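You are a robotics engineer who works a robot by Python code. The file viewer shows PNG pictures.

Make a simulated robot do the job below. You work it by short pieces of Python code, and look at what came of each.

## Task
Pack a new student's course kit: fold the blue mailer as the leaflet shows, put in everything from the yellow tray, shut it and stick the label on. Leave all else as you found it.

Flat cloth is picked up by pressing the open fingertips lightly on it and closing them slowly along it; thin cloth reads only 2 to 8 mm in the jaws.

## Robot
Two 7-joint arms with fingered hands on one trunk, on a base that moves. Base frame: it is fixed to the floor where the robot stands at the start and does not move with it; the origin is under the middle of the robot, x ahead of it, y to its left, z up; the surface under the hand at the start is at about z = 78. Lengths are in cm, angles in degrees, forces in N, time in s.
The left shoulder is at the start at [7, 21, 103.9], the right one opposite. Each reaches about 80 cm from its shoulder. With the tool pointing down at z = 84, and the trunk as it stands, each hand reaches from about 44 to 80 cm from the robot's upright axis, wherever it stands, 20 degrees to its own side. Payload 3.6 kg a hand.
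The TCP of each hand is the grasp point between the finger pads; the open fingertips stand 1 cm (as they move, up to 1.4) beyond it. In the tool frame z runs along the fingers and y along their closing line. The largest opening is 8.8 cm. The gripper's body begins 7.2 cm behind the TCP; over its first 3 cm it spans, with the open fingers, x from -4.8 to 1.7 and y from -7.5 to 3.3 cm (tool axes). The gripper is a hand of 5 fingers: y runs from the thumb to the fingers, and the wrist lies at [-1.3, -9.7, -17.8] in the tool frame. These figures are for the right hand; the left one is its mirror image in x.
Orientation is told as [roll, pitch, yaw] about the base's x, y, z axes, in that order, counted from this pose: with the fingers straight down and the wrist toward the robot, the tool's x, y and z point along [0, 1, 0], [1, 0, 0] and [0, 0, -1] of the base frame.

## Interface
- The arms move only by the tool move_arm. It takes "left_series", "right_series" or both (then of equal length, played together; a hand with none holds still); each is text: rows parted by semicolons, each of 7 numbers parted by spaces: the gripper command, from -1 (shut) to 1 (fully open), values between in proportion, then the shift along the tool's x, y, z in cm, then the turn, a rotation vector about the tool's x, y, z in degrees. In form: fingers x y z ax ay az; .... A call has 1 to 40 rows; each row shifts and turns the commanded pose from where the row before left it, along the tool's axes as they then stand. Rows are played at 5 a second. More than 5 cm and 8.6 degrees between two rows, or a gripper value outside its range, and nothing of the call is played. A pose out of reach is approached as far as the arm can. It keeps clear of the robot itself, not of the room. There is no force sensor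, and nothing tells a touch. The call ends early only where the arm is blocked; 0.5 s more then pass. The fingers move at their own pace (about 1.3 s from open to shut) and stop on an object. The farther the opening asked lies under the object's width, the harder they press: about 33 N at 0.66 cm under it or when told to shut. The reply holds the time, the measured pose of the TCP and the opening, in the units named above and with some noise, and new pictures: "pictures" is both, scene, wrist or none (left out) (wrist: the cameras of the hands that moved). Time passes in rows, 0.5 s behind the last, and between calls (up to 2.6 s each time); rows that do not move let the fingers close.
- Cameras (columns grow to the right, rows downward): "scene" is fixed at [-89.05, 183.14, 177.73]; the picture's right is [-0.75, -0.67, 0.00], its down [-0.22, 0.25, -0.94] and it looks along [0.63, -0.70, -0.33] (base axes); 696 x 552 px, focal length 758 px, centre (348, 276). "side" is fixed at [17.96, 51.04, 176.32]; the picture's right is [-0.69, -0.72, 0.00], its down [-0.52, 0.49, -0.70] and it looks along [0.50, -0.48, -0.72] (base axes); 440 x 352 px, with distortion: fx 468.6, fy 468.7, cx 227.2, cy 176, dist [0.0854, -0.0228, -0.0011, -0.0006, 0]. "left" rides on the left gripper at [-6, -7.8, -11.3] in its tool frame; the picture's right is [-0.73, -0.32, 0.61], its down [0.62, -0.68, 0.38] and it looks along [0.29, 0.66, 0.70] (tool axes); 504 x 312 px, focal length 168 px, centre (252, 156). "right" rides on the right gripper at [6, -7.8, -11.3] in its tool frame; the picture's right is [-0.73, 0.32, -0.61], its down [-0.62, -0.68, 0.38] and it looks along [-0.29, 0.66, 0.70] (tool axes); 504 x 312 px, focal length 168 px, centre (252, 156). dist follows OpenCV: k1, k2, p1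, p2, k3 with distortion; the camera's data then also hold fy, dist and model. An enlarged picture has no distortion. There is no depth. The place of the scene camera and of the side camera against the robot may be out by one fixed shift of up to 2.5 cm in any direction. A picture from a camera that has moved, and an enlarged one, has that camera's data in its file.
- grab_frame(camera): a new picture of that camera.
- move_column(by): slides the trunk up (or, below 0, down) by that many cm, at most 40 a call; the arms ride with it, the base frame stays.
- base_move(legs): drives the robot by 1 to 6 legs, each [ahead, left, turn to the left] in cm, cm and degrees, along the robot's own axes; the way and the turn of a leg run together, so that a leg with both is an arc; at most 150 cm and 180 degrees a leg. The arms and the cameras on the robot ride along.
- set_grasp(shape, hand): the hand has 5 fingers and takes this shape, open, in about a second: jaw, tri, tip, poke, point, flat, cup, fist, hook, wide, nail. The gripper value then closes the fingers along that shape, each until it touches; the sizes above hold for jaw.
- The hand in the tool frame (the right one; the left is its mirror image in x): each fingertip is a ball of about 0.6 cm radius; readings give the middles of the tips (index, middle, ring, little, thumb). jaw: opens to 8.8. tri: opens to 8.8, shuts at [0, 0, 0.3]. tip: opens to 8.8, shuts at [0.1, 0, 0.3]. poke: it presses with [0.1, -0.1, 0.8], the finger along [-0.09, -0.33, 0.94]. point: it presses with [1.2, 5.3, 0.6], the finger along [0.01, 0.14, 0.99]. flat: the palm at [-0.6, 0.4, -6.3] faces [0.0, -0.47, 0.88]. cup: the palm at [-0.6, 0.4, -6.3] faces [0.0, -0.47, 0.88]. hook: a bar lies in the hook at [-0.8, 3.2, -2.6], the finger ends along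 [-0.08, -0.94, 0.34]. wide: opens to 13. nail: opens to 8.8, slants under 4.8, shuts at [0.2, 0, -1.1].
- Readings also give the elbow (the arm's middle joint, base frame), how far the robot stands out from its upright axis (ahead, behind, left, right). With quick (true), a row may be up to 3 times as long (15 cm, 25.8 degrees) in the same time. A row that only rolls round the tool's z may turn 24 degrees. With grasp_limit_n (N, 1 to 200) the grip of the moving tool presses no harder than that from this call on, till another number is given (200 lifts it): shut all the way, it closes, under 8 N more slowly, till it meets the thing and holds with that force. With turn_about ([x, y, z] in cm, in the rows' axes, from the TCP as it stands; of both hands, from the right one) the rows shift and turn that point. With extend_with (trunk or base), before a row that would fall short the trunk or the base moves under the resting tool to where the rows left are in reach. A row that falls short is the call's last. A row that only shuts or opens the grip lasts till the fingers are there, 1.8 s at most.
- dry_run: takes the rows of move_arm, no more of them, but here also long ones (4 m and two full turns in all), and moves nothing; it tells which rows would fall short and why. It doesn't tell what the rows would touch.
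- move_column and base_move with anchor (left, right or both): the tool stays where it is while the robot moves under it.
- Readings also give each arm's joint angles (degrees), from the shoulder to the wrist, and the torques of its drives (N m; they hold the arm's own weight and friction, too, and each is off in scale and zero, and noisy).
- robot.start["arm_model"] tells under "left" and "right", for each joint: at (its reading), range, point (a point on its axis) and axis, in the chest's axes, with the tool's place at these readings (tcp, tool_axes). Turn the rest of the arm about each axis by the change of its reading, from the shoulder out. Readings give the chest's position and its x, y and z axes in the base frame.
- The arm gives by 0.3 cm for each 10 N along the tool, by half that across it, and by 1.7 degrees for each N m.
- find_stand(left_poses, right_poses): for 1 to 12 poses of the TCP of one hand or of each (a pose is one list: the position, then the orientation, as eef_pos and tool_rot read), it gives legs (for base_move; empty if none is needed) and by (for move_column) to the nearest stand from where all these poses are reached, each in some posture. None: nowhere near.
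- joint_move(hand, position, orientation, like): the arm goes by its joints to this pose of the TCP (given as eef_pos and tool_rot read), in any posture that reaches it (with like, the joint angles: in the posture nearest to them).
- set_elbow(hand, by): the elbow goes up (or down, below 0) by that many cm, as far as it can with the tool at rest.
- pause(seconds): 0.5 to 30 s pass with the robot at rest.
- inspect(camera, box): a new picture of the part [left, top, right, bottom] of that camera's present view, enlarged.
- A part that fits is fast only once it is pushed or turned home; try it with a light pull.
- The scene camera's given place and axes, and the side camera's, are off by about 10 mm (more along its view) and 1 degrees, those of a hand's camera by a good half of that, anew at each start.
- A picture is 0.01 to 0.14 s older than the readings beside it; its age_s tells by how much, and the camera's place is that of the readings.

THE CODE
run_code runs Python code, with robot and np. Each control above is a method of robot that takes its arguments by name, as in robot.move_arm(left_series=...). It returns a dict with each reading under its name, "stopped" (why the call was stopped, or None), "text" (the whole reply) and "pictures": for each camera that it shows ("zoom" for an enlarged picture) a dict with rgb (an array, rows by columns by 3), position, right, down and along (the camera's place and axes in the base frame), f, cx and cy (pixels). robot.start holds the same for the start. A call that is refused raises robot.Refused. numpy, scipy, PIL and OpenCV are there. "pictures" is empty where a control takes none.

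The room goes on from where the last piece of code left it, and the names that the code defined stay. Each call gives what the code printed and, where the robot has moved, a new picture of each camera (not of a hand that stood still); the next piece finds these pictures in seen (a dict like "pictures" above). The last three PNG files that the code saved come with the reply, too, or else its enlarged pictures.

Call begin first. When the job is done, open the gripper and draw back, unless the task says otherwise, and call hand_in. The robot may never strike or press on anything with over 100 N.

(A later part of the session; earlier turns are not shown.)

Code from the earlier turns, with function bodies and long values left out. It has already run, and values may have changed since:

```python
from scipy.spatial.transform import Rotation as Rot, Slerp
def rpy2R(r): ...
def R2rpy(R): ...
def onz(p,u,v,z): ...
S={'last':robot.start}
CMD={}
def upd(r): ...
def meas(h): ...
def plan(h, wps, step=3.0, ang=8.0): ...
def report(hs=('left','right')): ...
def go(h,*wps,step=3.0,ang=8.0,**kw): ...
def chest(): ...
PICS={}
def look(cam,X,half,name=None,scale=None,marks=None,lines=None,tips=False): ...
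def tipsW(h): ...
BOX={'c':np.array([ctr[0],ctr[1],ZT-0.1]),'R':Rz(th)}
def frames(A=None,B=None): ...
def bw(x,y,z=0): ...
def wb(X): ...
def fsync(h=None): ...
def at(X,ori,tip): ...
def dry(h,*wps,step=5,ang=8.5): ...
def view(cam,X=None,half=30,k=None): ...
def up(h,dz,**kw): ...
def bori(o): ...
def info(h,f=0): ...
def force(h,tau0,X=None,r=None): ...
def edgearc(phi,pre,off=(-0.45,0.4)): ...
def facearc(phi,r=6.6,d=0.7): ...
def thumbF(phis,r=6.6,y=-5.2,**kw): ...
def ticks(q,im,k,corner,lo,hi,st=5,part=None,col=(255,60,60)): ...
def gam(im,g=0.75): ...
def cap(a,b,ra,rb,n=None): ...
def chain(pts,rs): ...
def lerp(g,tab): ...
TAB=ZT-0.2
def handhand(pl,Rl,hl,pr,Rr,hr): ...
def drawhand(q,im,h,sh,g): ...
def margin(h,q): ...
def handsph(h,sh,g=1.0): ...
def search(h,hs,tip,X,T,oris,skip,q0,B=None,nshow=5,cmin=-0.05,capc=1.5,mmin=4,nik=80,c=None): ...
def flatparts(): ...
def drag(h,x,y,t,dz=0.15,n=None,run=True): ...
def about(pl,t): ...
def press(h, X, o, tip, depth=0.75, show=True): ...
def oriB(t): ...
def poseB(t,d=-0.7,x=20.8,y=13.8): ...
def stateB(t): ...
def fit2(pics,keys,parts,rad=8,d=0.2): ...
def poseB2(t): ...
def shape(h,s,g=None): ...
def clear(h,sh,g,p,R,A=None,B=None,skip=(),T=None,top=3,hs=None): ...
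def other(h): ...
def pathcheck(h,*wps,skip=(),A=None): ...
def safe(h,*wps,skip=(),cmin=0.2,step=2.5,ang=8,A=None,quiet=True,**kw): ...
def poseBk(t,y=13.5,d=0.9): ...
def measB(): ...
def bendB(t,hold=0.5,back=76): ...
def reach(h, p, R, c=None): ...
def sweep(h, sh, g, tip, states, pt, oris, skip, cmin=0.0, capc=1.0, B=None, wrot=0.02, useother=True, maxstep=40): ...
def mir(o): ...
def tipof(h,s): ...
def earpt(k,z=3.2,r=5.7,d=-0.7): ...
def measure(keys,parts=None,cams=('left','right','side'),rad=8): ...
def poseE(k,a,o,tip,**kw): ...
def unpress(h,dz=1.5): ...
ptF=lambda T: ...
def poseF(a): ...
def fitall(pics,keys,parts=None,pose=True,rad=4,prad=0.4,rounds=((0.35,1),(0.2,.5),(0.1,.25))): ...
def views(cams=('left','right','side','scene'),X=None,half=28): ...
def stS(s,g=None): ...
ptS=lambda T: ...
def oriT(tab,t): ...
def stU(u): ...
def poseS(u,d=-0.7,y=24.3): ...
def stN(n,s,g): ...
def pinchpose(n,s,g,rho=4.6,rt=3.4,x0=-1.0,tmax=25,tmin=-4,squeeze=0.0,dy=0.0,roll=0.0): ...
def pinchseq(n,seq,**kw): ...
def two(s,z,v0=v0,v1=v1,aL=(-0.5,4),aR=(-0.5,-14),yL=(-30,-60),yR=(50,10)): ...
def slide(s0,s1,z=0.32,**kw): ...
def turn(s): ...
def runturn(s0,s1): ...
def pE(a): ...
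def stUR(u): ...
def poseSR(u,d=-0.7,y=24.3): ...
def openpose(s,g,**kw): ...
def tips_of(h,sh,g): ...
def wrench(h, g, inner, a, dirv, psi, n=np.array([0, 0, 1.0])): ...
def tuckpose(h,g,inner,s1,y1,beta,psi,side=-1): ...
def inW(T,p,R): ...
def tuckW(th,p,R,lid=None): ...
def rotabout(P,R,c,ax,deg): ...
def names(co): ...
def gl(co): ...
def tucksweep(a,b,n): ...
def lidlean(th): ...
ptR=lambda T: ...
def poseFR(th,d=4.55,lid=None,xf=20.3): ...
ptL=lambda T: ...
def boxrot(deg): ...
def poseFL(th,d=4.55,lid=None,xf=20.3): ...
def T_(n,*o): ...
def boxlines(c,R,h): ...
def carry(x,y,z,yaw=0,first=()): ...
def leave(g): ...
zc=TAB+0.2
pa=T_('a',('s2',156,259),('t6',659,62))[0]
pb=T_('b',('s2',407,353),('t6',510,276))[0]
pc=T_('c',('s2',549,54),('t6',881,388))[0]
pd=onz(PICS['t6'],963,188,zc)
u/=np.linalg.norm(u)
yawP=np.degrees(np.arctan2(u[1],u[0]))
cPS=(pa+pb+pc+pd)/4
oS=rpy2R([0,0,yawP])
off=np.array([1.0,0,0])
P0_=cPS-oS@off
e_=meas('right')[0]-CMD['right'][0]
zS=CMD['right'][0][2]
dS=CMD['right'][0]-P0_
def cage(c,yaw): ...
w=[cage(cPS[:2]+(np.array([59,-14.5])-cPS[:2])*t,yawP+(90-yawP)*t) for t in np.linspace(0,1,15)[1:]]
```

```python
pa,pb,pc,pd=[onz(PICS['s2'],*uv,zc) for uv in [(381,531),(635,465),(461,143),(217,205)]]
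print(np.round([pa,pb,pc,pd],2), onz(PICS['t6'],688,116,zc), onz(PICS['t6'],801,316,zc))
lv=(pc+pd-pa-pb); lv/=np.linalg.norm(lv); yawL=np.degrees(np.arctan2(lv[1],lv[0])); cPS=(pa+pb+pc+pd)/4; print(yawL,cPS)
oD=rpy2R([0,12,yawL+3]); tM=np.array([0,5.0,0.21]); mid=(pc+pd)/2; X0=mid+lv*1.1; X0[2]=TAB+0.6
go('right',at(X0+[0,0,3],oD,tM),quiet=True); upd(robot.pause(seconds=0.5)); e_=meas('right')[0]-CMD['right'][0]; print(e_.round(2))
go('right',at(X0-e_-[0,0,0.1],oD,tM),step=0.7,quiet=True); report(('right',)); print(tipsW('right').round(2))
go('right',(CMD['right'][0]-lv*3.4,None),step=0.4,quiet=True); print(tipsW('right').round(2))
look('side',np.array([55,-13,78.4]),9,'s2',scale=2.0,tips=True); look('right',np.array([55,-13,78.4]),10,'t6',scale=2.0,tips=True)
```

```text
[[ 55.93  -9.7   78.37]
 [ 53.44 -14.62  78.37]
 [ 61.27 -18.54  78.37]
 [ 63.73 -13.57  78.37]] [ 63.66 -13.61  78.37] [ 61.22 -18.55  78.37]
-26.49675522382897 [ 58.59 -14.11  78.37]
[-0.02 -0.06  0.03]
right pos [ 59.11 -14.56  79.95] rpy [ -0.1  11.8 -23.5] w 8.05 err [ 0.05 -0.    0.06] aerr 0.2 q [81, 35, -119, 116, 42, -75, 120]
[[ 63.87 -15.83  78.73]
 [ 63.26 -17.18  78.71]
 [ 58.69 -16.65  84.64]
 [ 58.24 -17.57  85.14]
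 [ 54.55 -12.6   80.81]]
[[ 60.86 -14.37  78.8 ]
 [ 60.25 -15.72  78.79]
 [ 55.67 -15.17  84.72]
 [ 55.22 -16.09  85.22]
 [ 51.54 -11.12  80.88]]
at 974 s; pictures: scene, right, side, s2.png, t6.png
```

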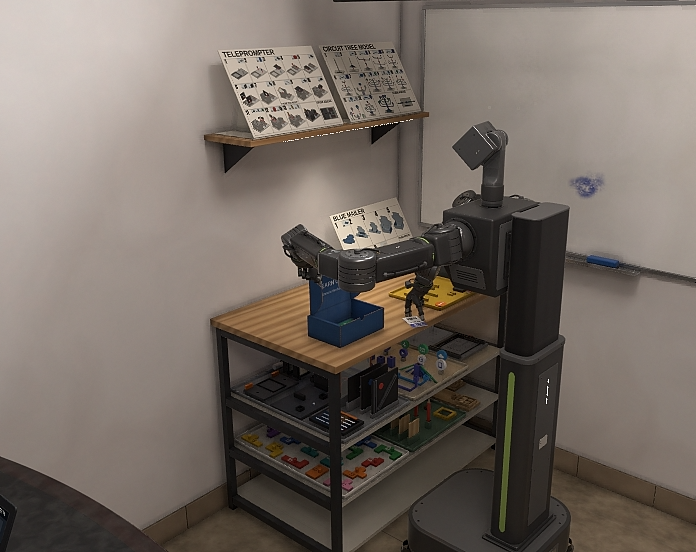

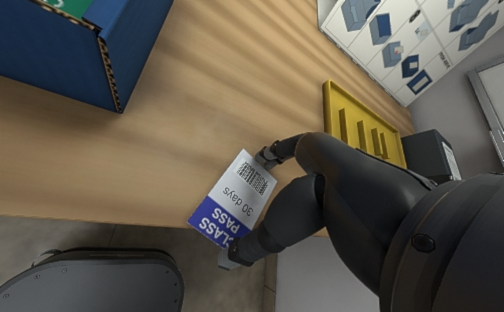

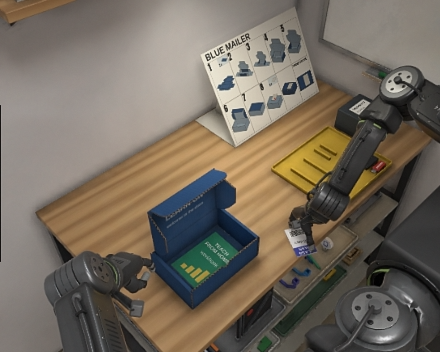

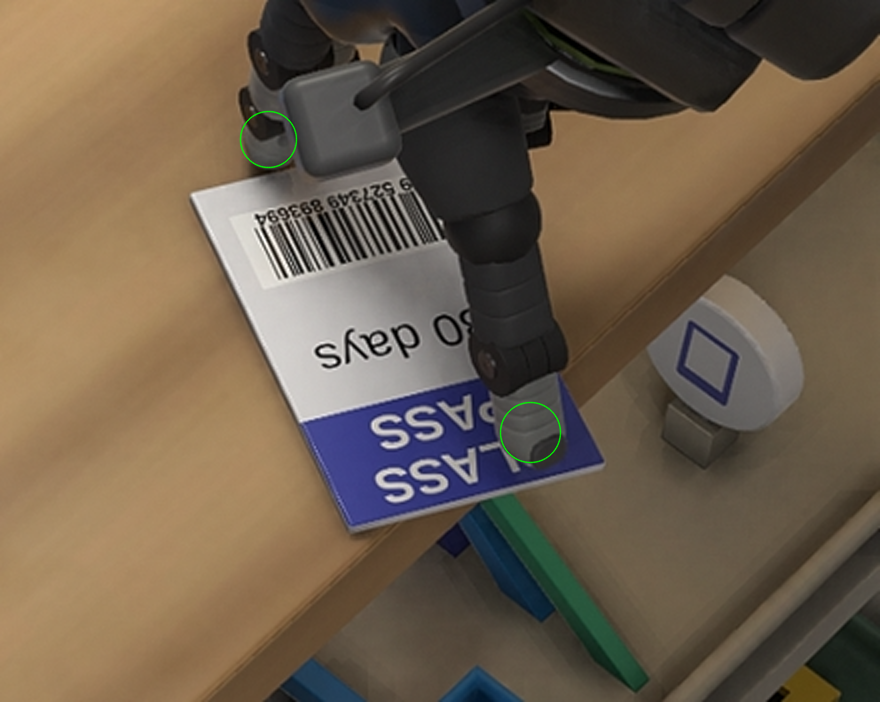

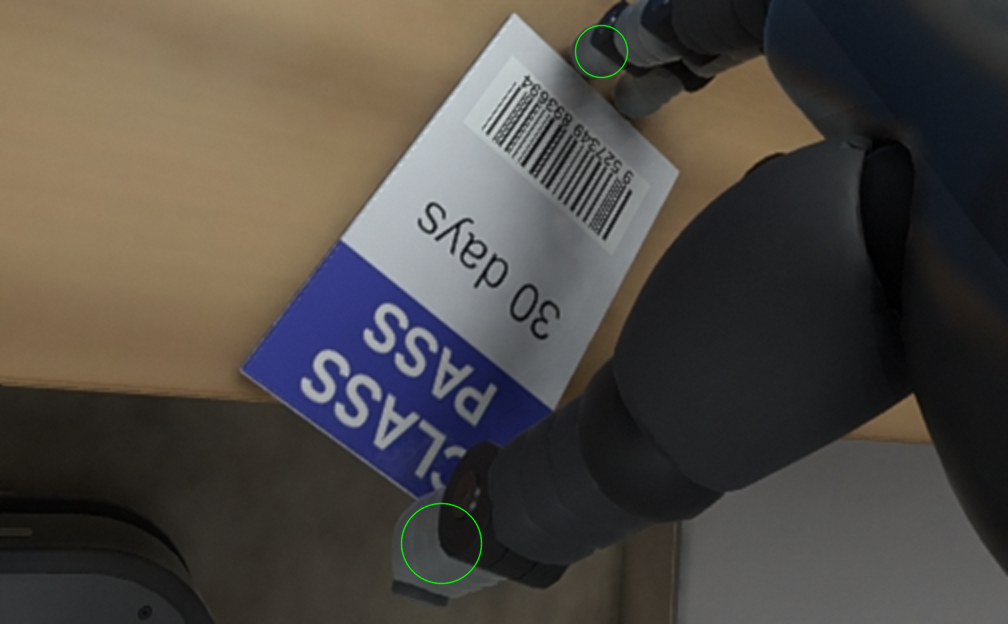

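```python
print(np.round([onz(PICS['s2'],*uv,zc) for uv in [(351,527),(604,462),(191,194)]],2))
go('right',(CMD['right'][0]-lv*1.85,None),step=0.3,quiet=True); print(tipsW('right').round(2))
go('right',(CMD['right'][0]+lv*0.5,None),(CMD['right'][0]+lv*0.8+[0,0,2],None),step=0.5,quiet=True)
safe('right',(np.array([62,-20,90.]),rpy2R([0,0,0]),1)); upd(robot.pause(seconds=0.5))
look('side',np.array([54,-12,78.4]),9,'s2',scale=2.0); look('scene',np.array([52,-12,70]),30,'b')
```

```text
[[ 53.48  -8.38  78.37]
 [ 50.96 -13.27  78.37]
 [ 61.24 -12.39  78.37]]
[[ 59.23 -13.58  78.81]
 [ 58.61 -14.93  78.79]
 [ 54.05 -14.38  84.72]
 [ 53.6  -15.3   85.23]
 [ 49.91 -10.33  80.89]]
path right (2.22, 't1', 'table', '1/19') other hand (32.4, 'cam', 't0')
dry right 4 ok
at 986 s; pictures: scene, right, side, s2.png, b.png
```

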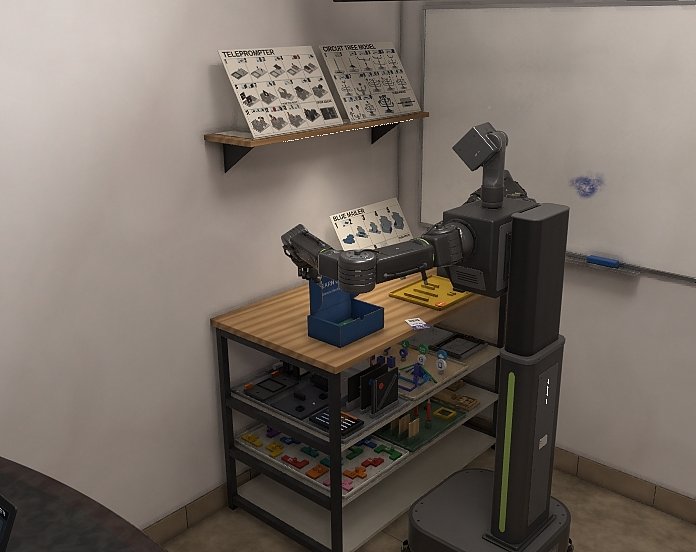

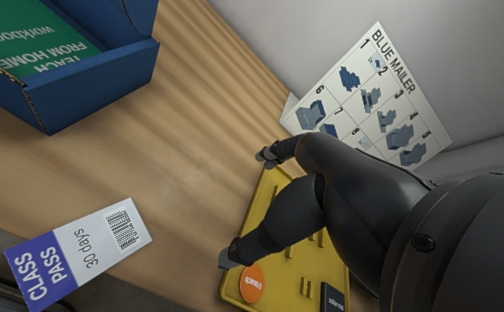

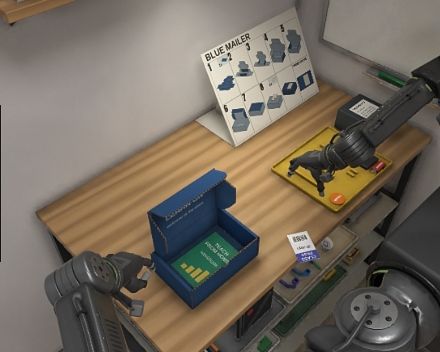

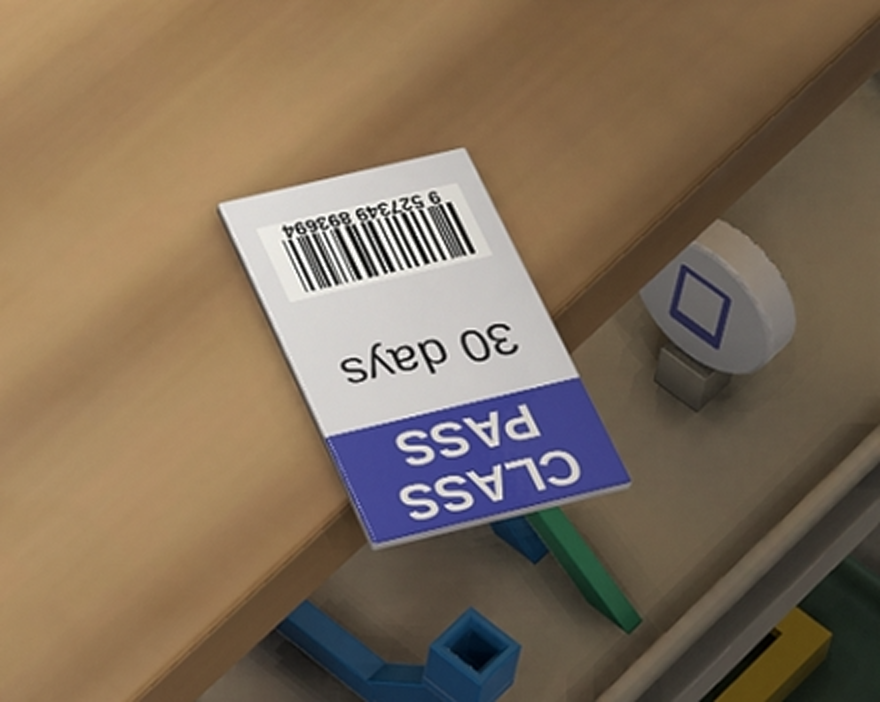

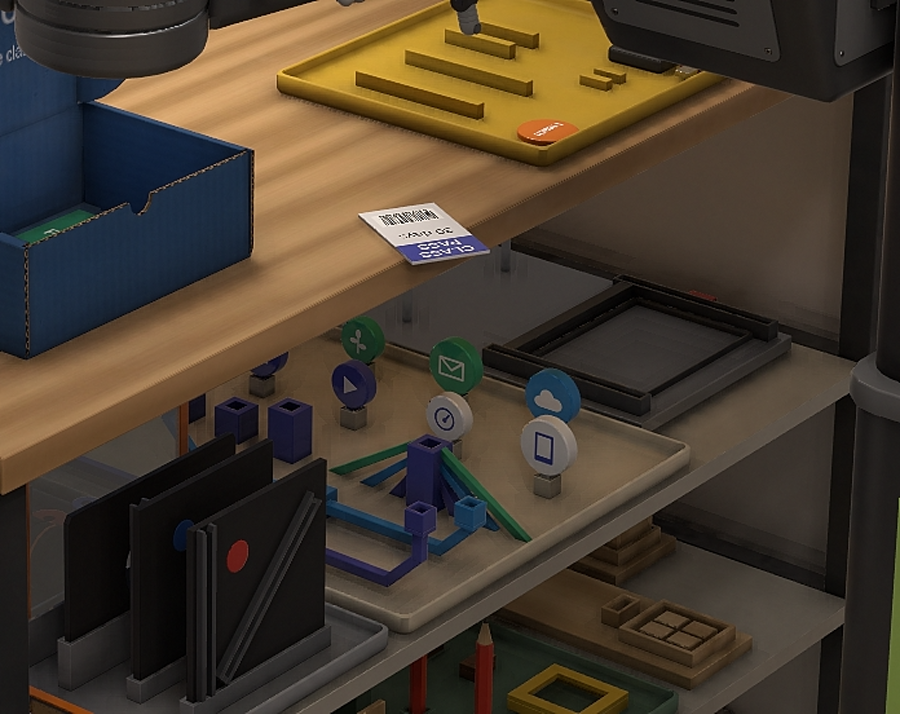

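```python
pa,pb,pc,pd=[onz(PICS['s2'],*uv,zc) for uv in [(372,544),(630,482),(464,148),(218,204)]]; print(np.round([pa,pb,pc,pd],2))
lv=(pc+pd-pa-pb); lv/=np.linalg.norm(lv); wv=(pa-pb)/np.linalg.norm(pa-pb); yawL=np.degrees(np.arctan2(lv[1],lv[0]))
Q=pb+1.15*lv+1.55*wv-[0,0,0.1]; print(Q,yawL)
for pit in [-65,-75,-85]:
    o=rpy2R([0,pit,yawL+6]); P=Q-o@[0,0,0.3]
    print(pit,clear('right','tri',-0.3,P,o)[:2],clear('right','tri',-0.85,P,o)[:2])
    for cx in [0,5]:
        print('   x',cx,[(cz,round(reach('right',P,o,c=np.array([cx,-2.5,cz])))) for cz in [85,90,95,100,105,110]])
for pit in [-30,-40,-50]:
    o=bori([0,pit,0]); far=bw(4.6,3.2,1.3); P=far-o@[1.2,0,7.9]
    print(pit,wb(P).round(1),clear('right','tri',-0.4,P,o)[:2],[(cx,cz,round(reach('right',P,o,c=np.array([cx,-2.5,cz])))) for cx in [5,17] for cz in [95,105,119]])
```

```text
[[ 51.96  -7.4   78.37]
 [ 49.32 -12.28  78.37]
 [ 57.02 -16.44  78.37]
 [ 59.65 -11.58  78.37]]
[ 51.07 -11.46  78.27] -28.47650771291362
-65 [(1.45, 't0', 'table'), (12.24, 't0', 'SR')] [(0.67, 't0', 'table'), (12.43, 't0', 'SR')]
   x 0 [(85, 6), (90, 7), (95, 8), (100, 9), (105, 8), (110, 7)]
   x 5 [(85, 0), (90, 2), (95, 2), (100, 2), (105, 1), (110, 0)]
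-75 [(1.45, 't4', 'table'), (12.34, 't0', 'SR')] [(0.8, 't0', 'table'), (12.46, 't0', 'SR')]
   x 0 [(85, 13), (90, 13), (95, 12), (100, 9), (105, 7), (110, 3)]
   x 5 [(85, 8), (90, 7), (95, 5), (100, 3), (105, 0), (110, -3)]
-85 [(1.1, 't4', 'table'), (12.45, 't0', 'SR')] [(0.93, 't0', 'table'), (12.49, 't0', 'SR')]
   x 0 [(85, 18), (90, 15), (95, 12), (100, 7), (105, 3), (110, -3)]
   x 5 [(85, 13), (90, 10), (95, 6), (100, 2), (105, -2), (110, -8)]
-30 [0.7 2.  8.1] [(3.22, 'f1', 'lid'), (3.34, 'f4', 'F')] [(5, 95, 24), (5, 105, 24), (5, 119, 29), (17, 95, 8), (17, 105, 7), (17, 119, 11)]
-40 [-0.5  2.   7.4] [(1.18, 'f4', 'F'), (4.77, 'f1', 'lid')] [(5, 95, 16), (5, 105, 19), (5, 119, 31), (17, 95, -1), (17, 105, 3), (17, 119, 14)]
-50 [-1.5  2.   6.4] [(-0.77, 'f4', 'F'), (4.03, 't4', 'floor')] [(5, 95, 18), (5, 105, 24), (5, 119, 29), (17, 95, 2), (17, 105, 8), (17, 119, 14)]
at 986 s; pictures: none, as the robot has not moved
```

```python
oQ=rpy2R([0,-80,yawL+8]); PQ=Q-oQ@[0,0,0.3]
print([(cz,round(reach('right',PQ,oQ,c=np.array([2,12,cz]))),round(reach('right',PQ-oQ@[0,0,6],oQ,c=np.array([2,12,cz])))) for cz in [90,95,100,105]])
safe('right',(np.array([66,-24,104.]),rpy2R([0,-10,0]),0))
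r=upd(robot.base_move(legs=[[-15,14.5,0]])); print(r['stopped'],r['robot x, y, heading']); fsync(); report(('left','right'))
print(tipsW('left').round(1),tipsW('right').round(1))
```

```text
[(90, 40, -10), (95, 37, 29), (100, 33, 25), (105, 27, 20)]
path right (9.3, 't1', 'tray', '1/22') other hand (40.4, 'cam', 't0')
dry right 4 ok
None [1.63, 11.94, -0.0]
left pos [ 45.    47.36 102.05] rpy [  0.   -0.1 -60.2] w 8.07 err [ 0.02 -0.01  0.  ] aerr 0.0 q [76, 88, -75, 108, 116, -64, -46]
right pos [ 51.02  -9.55 104.07] rpy [ -0.1 -10.1  -0.1] w 4.42 err [ 0.02 -0.01 -0.01] aerr 0.0 q [114, 64, -116, 132, 48, -65, 80]
[[ 46.6  42.1 102. ]
 [ 45.3  48.3 106.8]
 [ 46.4  49.1 107.4]
 [ 47.3  49.6 107.8]
 [ 45.   44.3 104.4]] [[ 53.8  -8.8 104.1]
 [ 53.9 -10.3 104.1]
 [ 49.6 -11.6 108.5]
 [ 49.5 -12.6 109. ]
 [ 48.3  -9.5 103.2]]
at 993 s; pictures: scene, right, left, side
```

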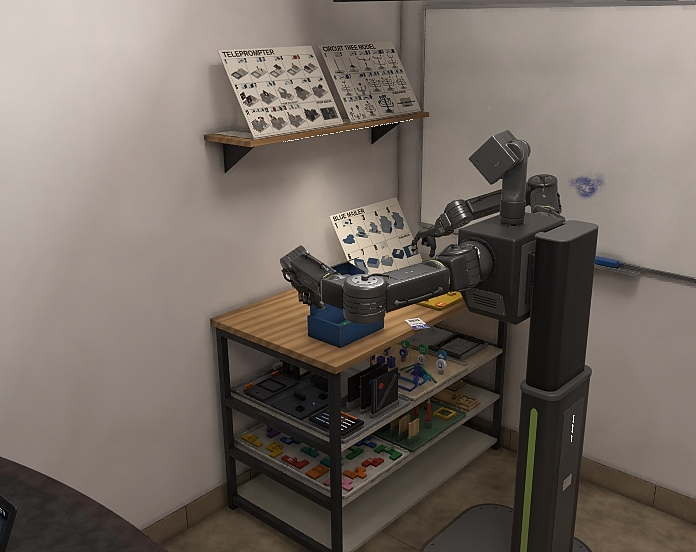

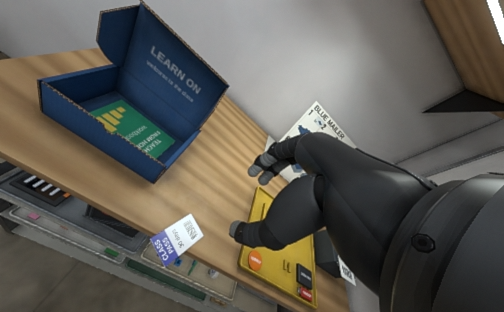

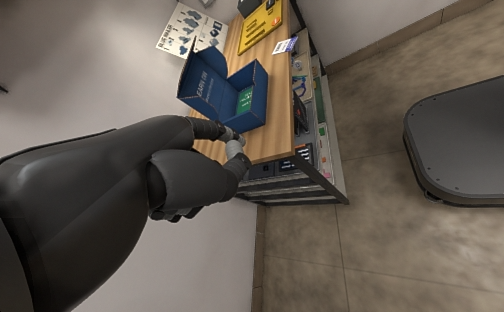

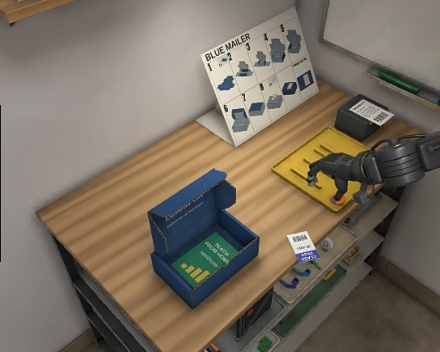

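```python
r=upd(robot.move_column(by=-16)); print(r['stopped']); fsync()
tz=oQ@np.array([0,0,1.]); Ppre=PQ-tz*5
w=[(np.array([55,-11,87.]),rpy2R([0,-40,-10]),-0.2),(np.array([53,-11,87.]),oQ),(Ppre+[0,0,5],oQ),(Ppre,oQ)]
safe('right',*w,cmin=1.5); upd(robot.pause(seconds=0.5)); report(('right',)); print(S['last']['right_fingertips'])
L=[np.array([pa,pb,pc,pd,pa])]
look('right',Q,7,'a',lines=L,tips=True,marks=None); look('left',Q,9,'b',lines=L,tips=True); look('side',Q,9,'c',lines=L,tips=True)
```

```text
None
path right (5.23, 't4', 'table', '23/38') other hand (40.9, 'cam', 't0')
dry right 12 ok
right pos [46.33 -9.51 79.14] rpy [  0.3 -80.  -20.8] w 3.53 err [ 0.15  0.13 -0.05] aerr 0.1 q [-18, 19, -24, 116, -114, -54, 109]
[[0.77, 2.2, 0.34], [-0.86, 2.35, 0.37], [-2.08, -0.63, -4.58], [-3.07, -0.73, -5.27], [-0.04, -2.51, 0.32]]
at 1003 s; pictures: scene, right, left, side, a.png, b.png, c.png
```

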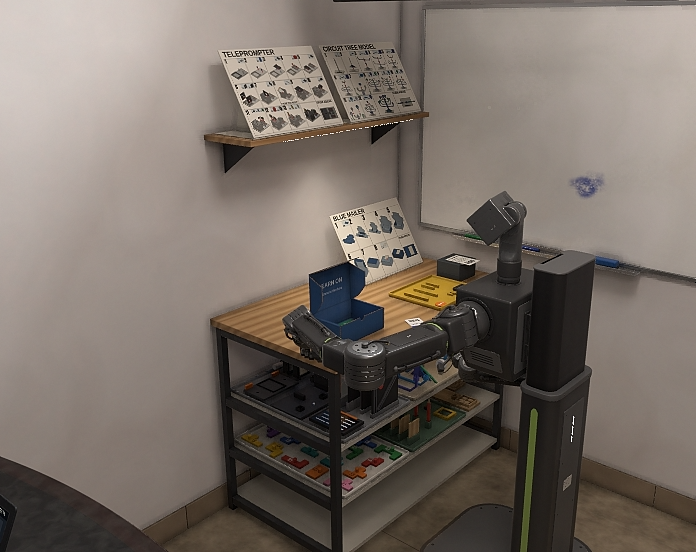

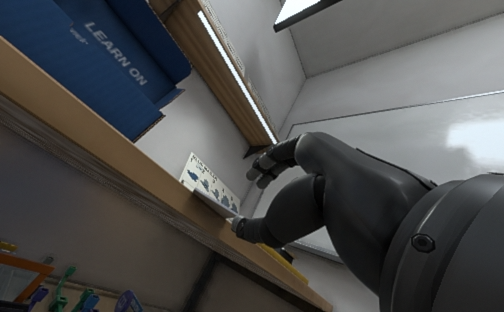

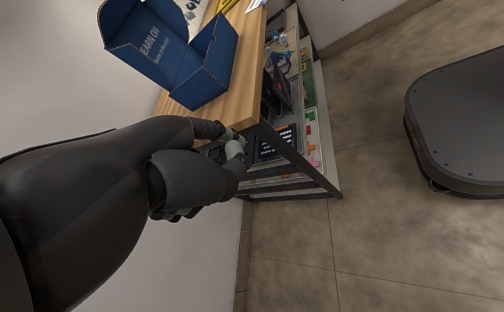

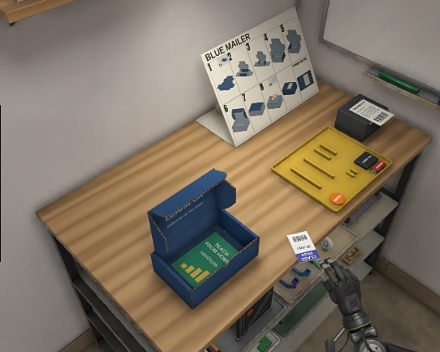

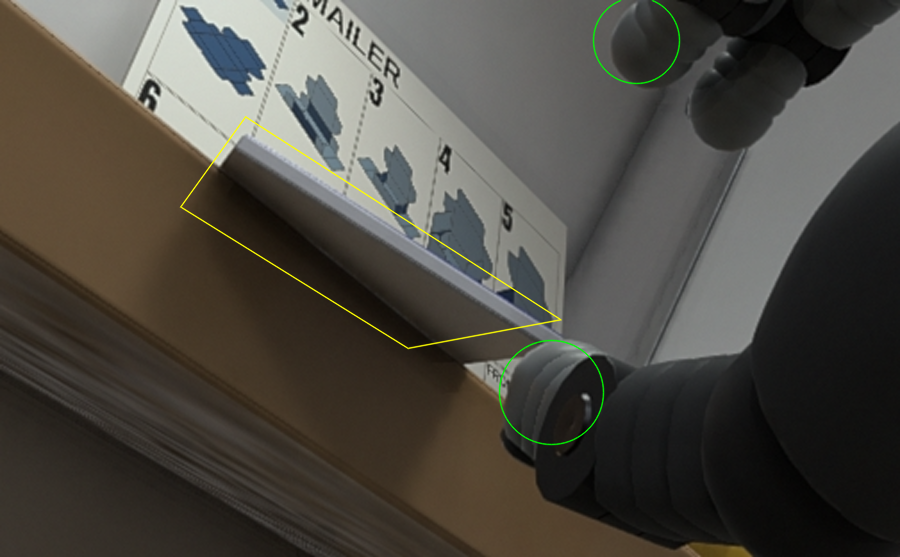

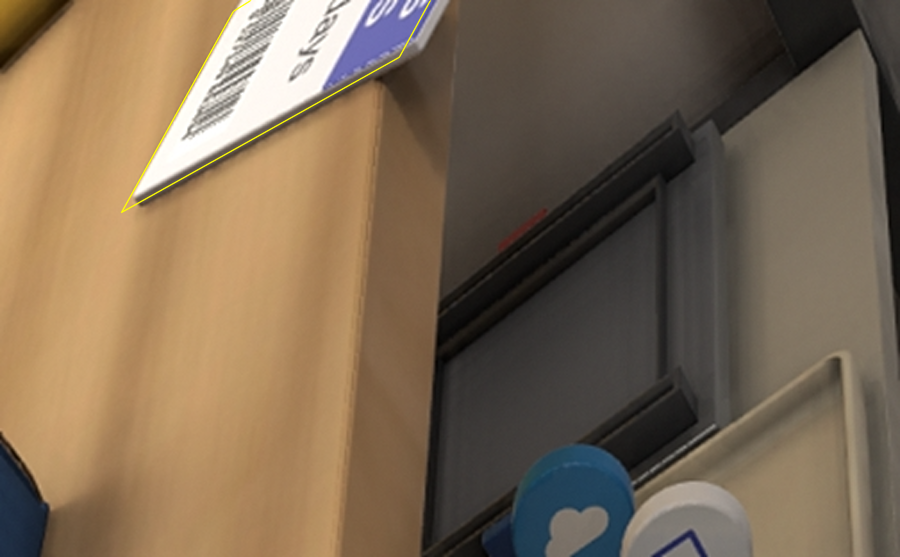

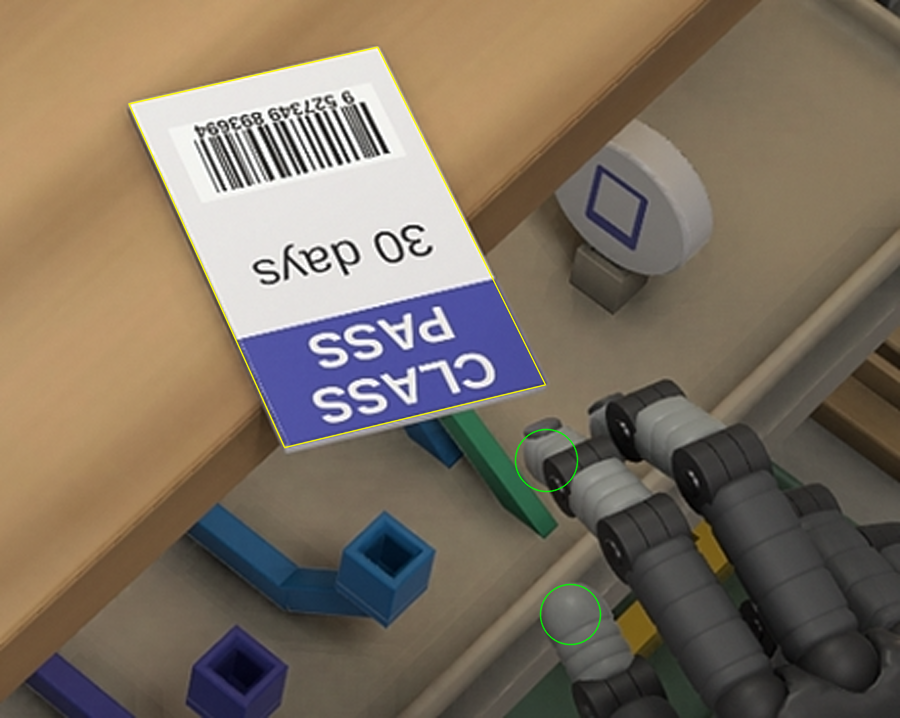

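```python
e_=meas('right')[0]-CMD['right'][0]
go('right',(PQ-e_*[1,1,0]+tz*0.1,oQ),step=1,quiet=True); print(tipsW('right').round(2))
go('right',(None,None,-0.6,3),quiet=True,grasp_limit_n=20); print(tipsW('right').round(2))
look('side',Q,6,'a',lines=L,tips=True)
go('right',(None,None,-1,8),quiet=True); upd(robot.pause(seconds=0.6)); report(('right',)); print(S['last']['right_fingertips'])
go('right',(CMD['right'][0]+[0.5,0,2.5],None),step=0.6,quiet=True); report(('right',)); print(S['last']['right_fingertips'])
look('side',Q+[2,0,2],8,'b',tips=True); look('right',Q+[2,0,2],8,'c',tips=True)
```

```text
[[ 51.79 -11.05  80.37]
 [ 51.28 -12.6   80.51]
 [ 45.8  -11.88  78.43]
 [ 44.8  -12.56  78.45]
 [ 50.72 -11.51  75.73]]
[[ 51.67 -11.13  79.75]
 [ 51.23 -12.52  79.62]
 [ 45.76 -11.86  78.53]
 [ 44.8  -12.56  78.47]
 [ 50.78 -11.5   76.82]]
right pos [ 50.85 -11.52  78.3 ] rpy [  0.3 -80.1 -20.7] w 0.56 err [ 0.12  0.   -0.  ] aerr 0.1 q [-10, 20, -22, 109, -111, -52, 112]
[[0.58, 0.66, 0.16], [-0.43, 0.73, 0.17], [-2.1, -0.4, -5.47], [-3.07, -0.5, -5.91], [0.15, -0.41, 0.01]]
right pos [ 51.24 -11.52  80.81] rpy [  0.5 -79.9 -20.9] w 0.49 err [0.01 0.   0.01] aerr 0.1 q [-10, 19, -21, 113, -107, -48, 107]
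[[0.67, 0.75, 0.17], [-0.48, 0.64, 0.21], [-2.2, -0.39, -5.46], [-3.07, -0.5, -5.91], [0.21, -0.42, -0.02]]
at 1011 s; pictures: scene, right, side, a.png, b.png, c.png
```

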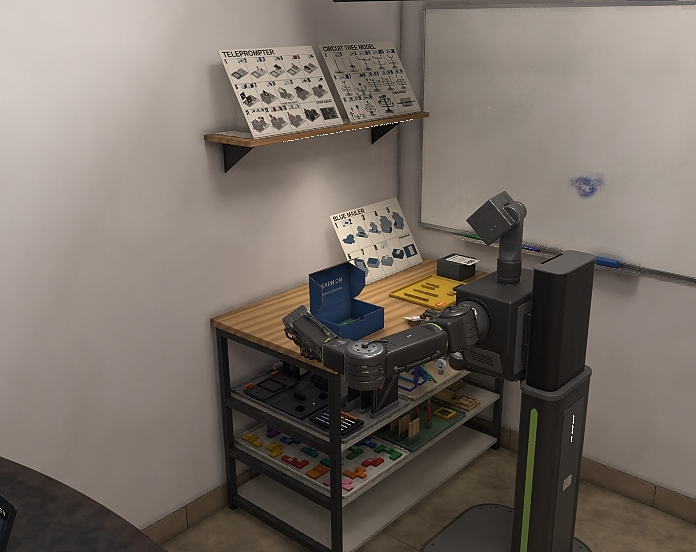

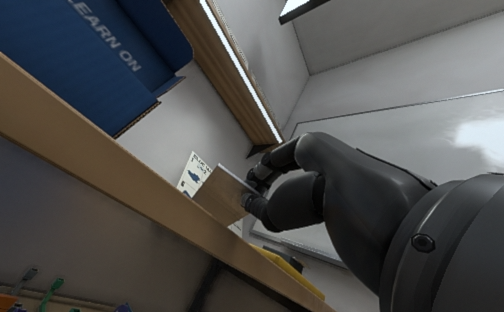

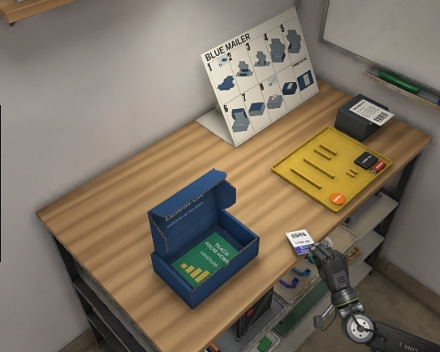

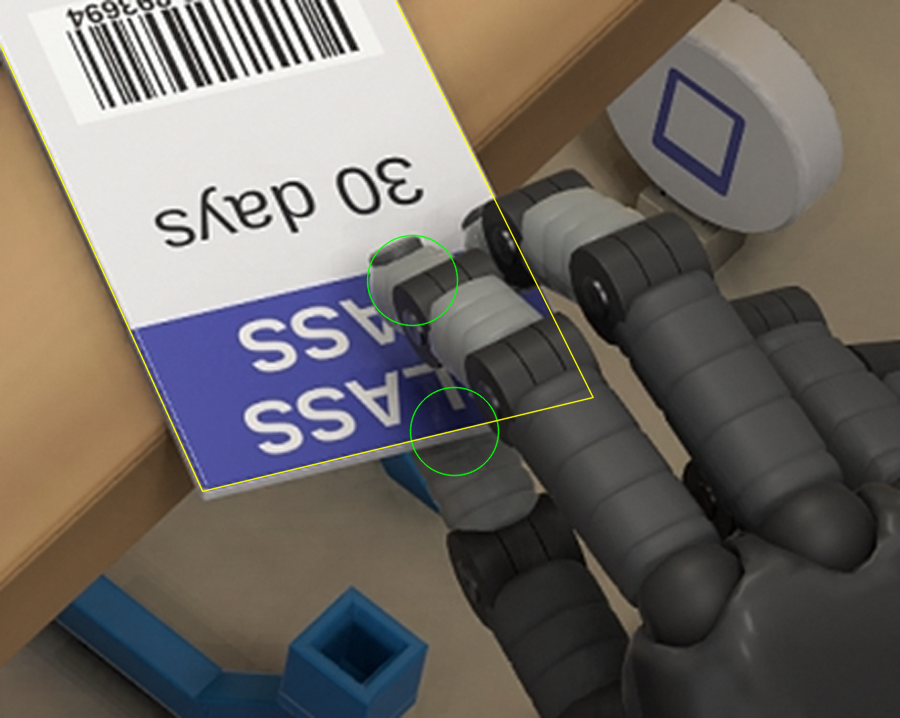

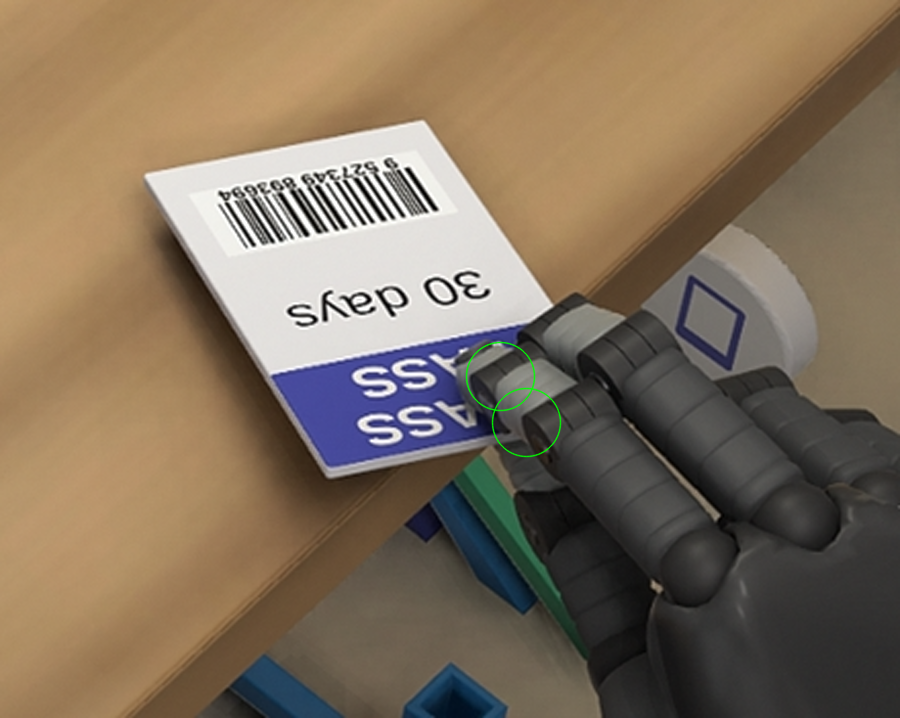

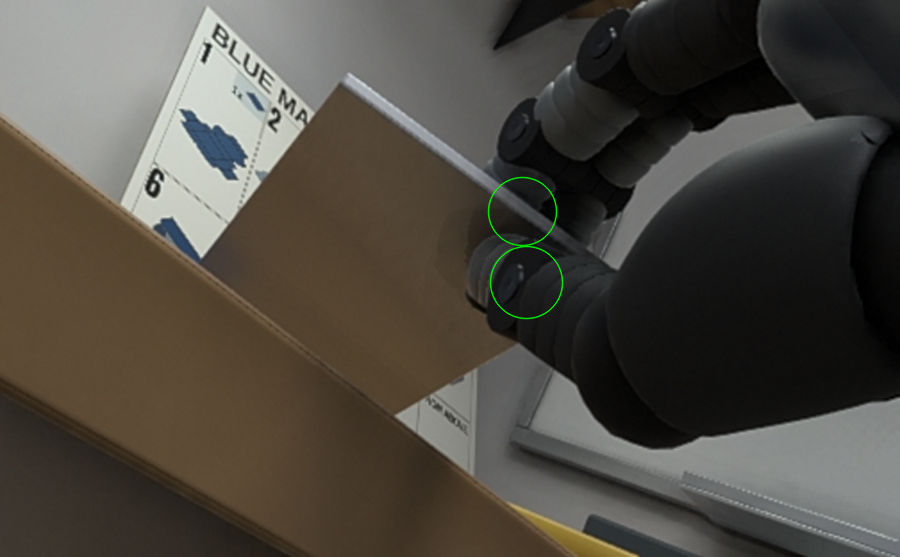

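```python
go('right',(CMD['right'][0]+[1,0,4],None),(CMD['right'][0]+[5,0,9],None),step=1,quiet=True); upd(robot.pause(seconds=1)); report(('right',)); print(S['last']['right_fingertips'])
Pm=meas('right')[0]
look('side',Pm+[3,-1,-1],8,'a',tips=True); look('right',Pm+[3,-1,-1],9,'b',tips=True)
```

```text
right pos [ 56.3  -11.54  89.62] rpy [  0.4 -79.9 -20.7] w 0.57 err [ 0.07 -0.02 -0.18] aerr 0.2 q [1, 13, -15, 118, -88, -37, 83]
[[0.58, 0.81, 0.28], [-0.6, 0.52, 0.04], [-2.2, -0.39, -5.46], [-3.07, -0.5, -5.91], [0.11, -0.26, 0.02]]
at 1016 s; pictures: scene, right, side, a.png, b.png
```

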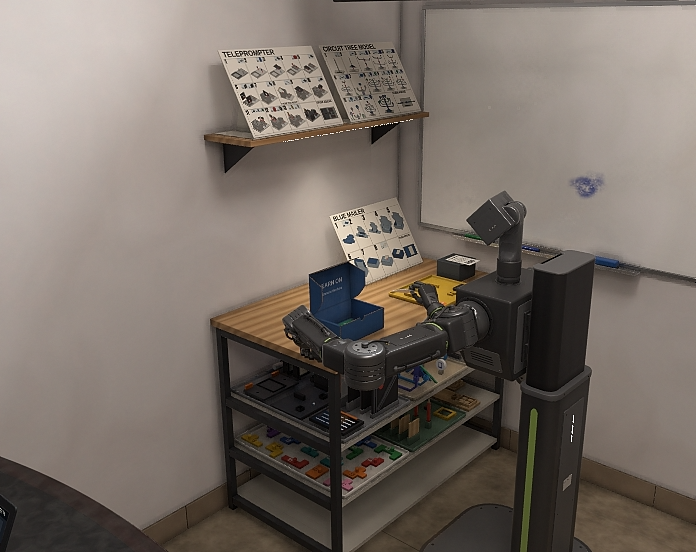

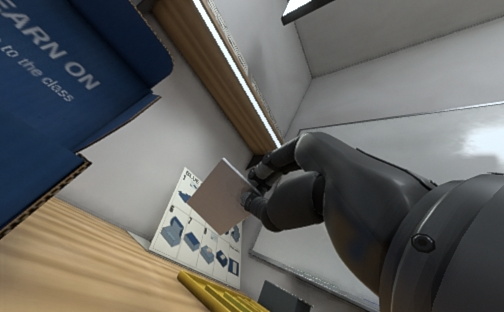

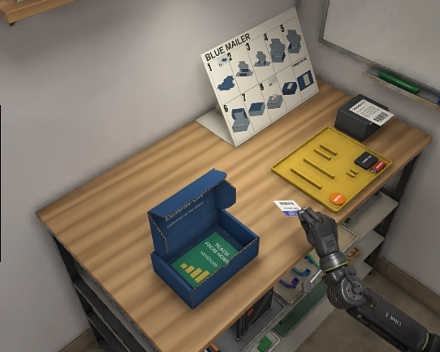

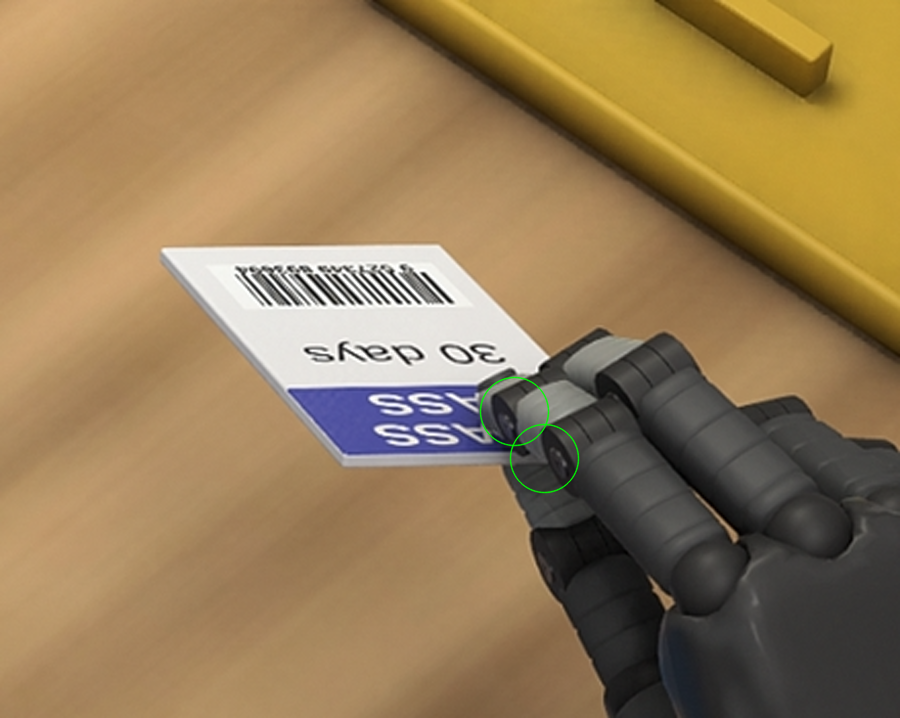

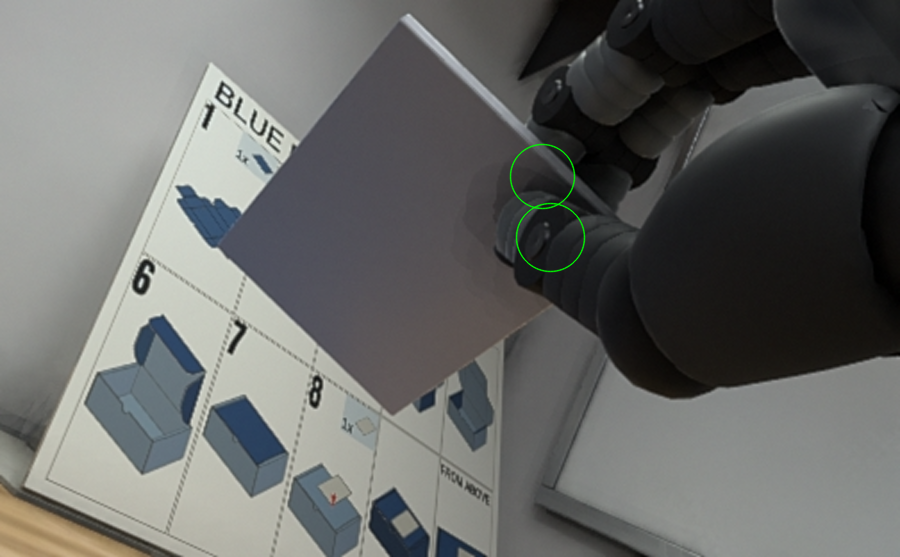

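```python
Pm,Rm=meas('right')
ca=T_('a',('a',342,458),('b',406,17))[0]; cd=T_('d',('a',162,250),('b',217,245))[0]; cc=T_('c',('a',440,245),('b',393,414))[0]; cb=ca+cc-cd
CT=(np.array([ca,cb,cc,cd])-Pm)@Rm; print(CT.round(2))
l_=(CT[2]+CT[3]-CT[0]-CT[1]); l_/=np.linalg.norm(l_); w_=CT[3]-CT[2]; w_-=l_*(w_@l_); w_/=np.linalg.norm(w_); n_=np.cross(l_,w_); print(l_.round(2),w_.round(2),n_.round(2))
out=[]
for tilt in [45,55,65,75]:
  for yw in [-20,0,20,40]:
    lw=np.array([np.cos(np.radians(tilt)),0,-np.sin(np.radians(tilt))]); ww=np.array([0,1.,0]); Rz_=Rot.from_euler('z',yw,degrees=True).as_matrix()
    R=BOX['R']@Rz_@np.c_[lw,ww,np.cross(lw,ww)]@np.c_[l_,w_,n_].T
    cen=bw(0.5,3,1.25); far=cen+BOX['R']@Rz_@[4.3,0,0]; P=far-R@((CT[2]+CT[3])/2)
    print(tilt,yw,np.round(R2rpy(R)),wb(P).round(1),clear('right','tri',-0.5,P,R)[:2],round(reach('right',P,R)),round(reach('right',P,R,c=chest()[0]+[6,0,8])))
```

```text
a (array([57.96, -7.58, 91.11]), np.float64(0.09970142516697841))
d (array([ 65.21, -11.29,  87.6 ]), np.float64(0.1638812091008927))
c (array([ 62.37, -16.  ,  86.43]), np.float64(0.12992801822892894))
[[ 4.29  1.5  -0.08]
 [-1.11  0.17 -0.89]
 [-2.08 -1.86  7.68]
 [ 3.32 -0.54  8.49]]
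[-0.11 -0.23  0.97] [0.96 0.23 0.16] [-0.26  0.95  0.2 ]
45 -20 [-11. -56.   4.] [-1.5  2.   6.7] [(-0.88, 'f4', 'F'), (4.44, 'cam', 'table')] 33 30
45 0 [-11. -56.  24.] [-1.1  1.4  6.7] [(-0.19, 'f4', 'F'), (4.45, 't4', 'floor')] 57 61
45 20 [-11. -56.  44.] [-0.4  0.9  6.7] [(-0.19, 'palm', 'F'), (1.42, 'palm', 'IR')] 73 75
45 40 [-11. -56.  64.] [0.3 0.7 6.7] [(-1.82, 'wrist', 'TR'), (-1.8, 'wrist', 'SR')] 52 52
55 -20 [ -5. -47.  -0.] [-0.6  1.6  7.7] [(0.9, 'f4', 'F'), (5.44, 'f1', 'lid')] 27 27
55 0 [ -5. -47.  20.] [-0.   1.4  7.7] [(1.56, 'f4', 'F'), (4.71, 'f1', 'lid')] 44 50
55 20 [ -5. -47.  40.] [0.6 1.3 7.7] [(1.77, 'wrist', 'F'), (2.57, 'wrist', 'IR')] 66 66
55 40 [ -5. -47.  60.] [1.1 1.4 7.7] [(1.08, 'wrist', 'TR'), (1.18, 'wrist', 'SR')] 57 61
65 -20 [ -1. -37.  -3.] [0.6 1.2 8.4] [(2.96, 'f4', 'F'), (3.9, 'f1', 'lid')] 21 22
65 0 [ -1. -37.  17.] [1.2 1.4 8.4] [(3.08, 'f1', 'lid'), (3.68, 'f4', 'F')] 40 38
65 20 [ -1. -37.  37.] [1.7 1.7 8.4] [(2.58, 'f1', 'lid'), (3.35, 't1', 'B')] 67 59
65 40 [ -1. -37.  57.] [2.1 2.2 8.4] [(1.41, 'wrist', 'fR'), (1.9, 'f3', 'lid')] 56 65
75 -20 [  2. -28.  -5.] [1.8 0.8 8.9] [(2.33, 'f1', 'lid'), (3.51, 't0', 'B')] 33 22
75 0 [  2. -28.  15.] [2.5 1.4 8.9] [(1.4, 'f1', 'lid'), (2.75, 't1', 'B')] 54 39
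75 20 [  2. -28.  35.] [2.9 2.1 8.9] [(1.01, 'f1', 'lid'), (2.38, 't1', 'B')] 75 63
75 40 [  2. -28.  55.] [3.  3.  8.9] [(0.15, 'wrist', 'fR'), (0.33, 'f3', 'lid')] 50 64
at 1016 s; pictures: none, as the robot has not moved
```

```python
def heldcheck(h,pts,*wps,skip=()):
    ps,gs=plan(h,wps,0.7,4); T=frames(); hs=(np.c_[pts,np.full(len(pts),0.1)],np.array(['obj']*len(pts))); best=(99,)
    for i,(p,R) in enumerate(ps): best=min(best,clear(h,None,None,p,R,T=T,hs=hs,skip=skip)[0]+('%d/%d'%(i+1,len(ps)),))
    print('held',best); return best[0]
def outline(Cn,n=8): return np.vstack([np.linspace(Cn[i],Cn[(i+1)%len(Cn)],n) for i in range(len(Cn))])
def cardpose(tilt,yw,far):
    lw=np.array([np.cos(np.radians(tilt)),0,-np.sin(np.radians(tilt))]); ww=np.array([0,1.,0]); Rz_=Rot.from_euler('z',yw,degrees=True).as_matrix()
    R=BOX['R']@Rz_@np.c_[lw,ww,np.cross(lw,ww)]@np.c_[l_,w_,n_].T; return bw(*far)-R@((CT[2]+CT[3])/2),R
w=[(np.array([51,-6,92.]),rpy2R([0,-72,0])),cardpose(30,3,(-6,1,10)),cardpose(40,3,(0,3.2,9)),cardpose(55,3,(4.2,3.3,4.0)),cardpose(55,3,(4.7,3.3,1.3))]
pathcheck('right',*w); heldcheck('right',outline(CT),*w); ok=dry('right',*w)
```

```text
path right (2.08, 'f4', 'F', '58/58') other hand (28.8, 'cam', 't0')
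held (1.05, 'obj', 'floor', '58/58')
dry right 11 ok
at 1016 s; pictures: scene, side
```

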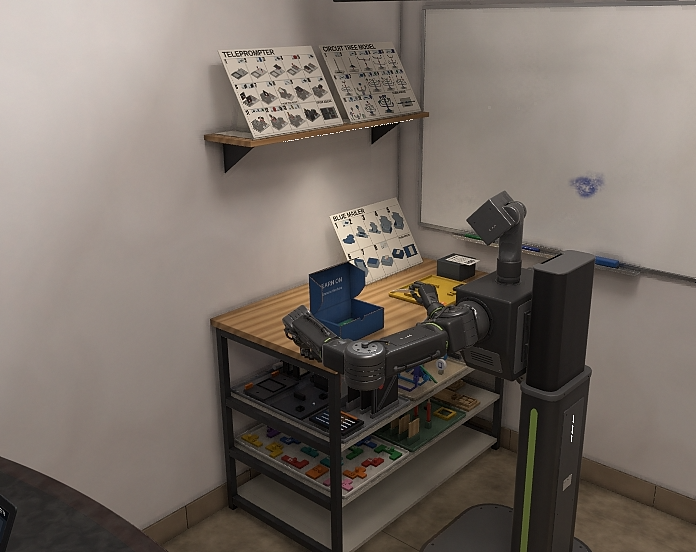

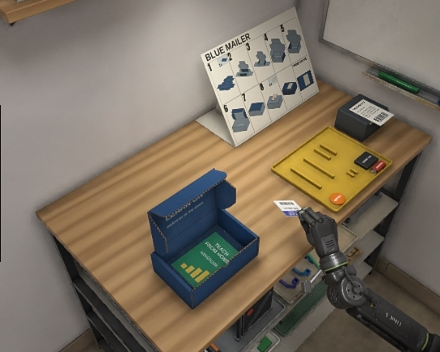

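```python
w[0]=(np.array([56.5,-5,93.]),rpy2R([0,-72,0]))
c1,_=pathcheck('right',*w); c2=heldcheck('right',outline(CT),*w)
assert c1>1 and c2>0.9 and dry('right',*w)
go('right',*w[:4],step=2.5,ang=7,quiet=True,grasp_limit_n=10); report(('right',)); print(S['last']['right_fingertips'])
Pm,Rm=meas('right'); Cw=Pm+CT@Rm.T; L=[np.vstack([Cw,Cw[:1]])]
look('side',bw(1,2,5),11,'a',lines=L,tips=True); look('right',bw(2,3,5),11,'b',lines=L,tips=True)
```

```text
path right (2.08, 'f4', 'F', '55/55') other hand (28.8, 'cam', 't0')
held (1.05, 'obj', 'floor', '55/55')
dry right 11 ok
right pos [67.66 10.56 88.59] rpy [ -5.  -47.1  22.6] w 0.16 err [ 0.2   0.05 -0.1 ] aerr 0.2 q [44, 18, -45, 98, -5, -44, 42]
[[0.65, 0.74, 0.29], [-0.78, 0.53, 0.27], [-2.2, -0.39, -5.46], [-3.1, -0.5, -5.95], [-0.05, -0.48, 0.21]]
at 1020 s; pictures: scene, right, side, a.png, b.png
```

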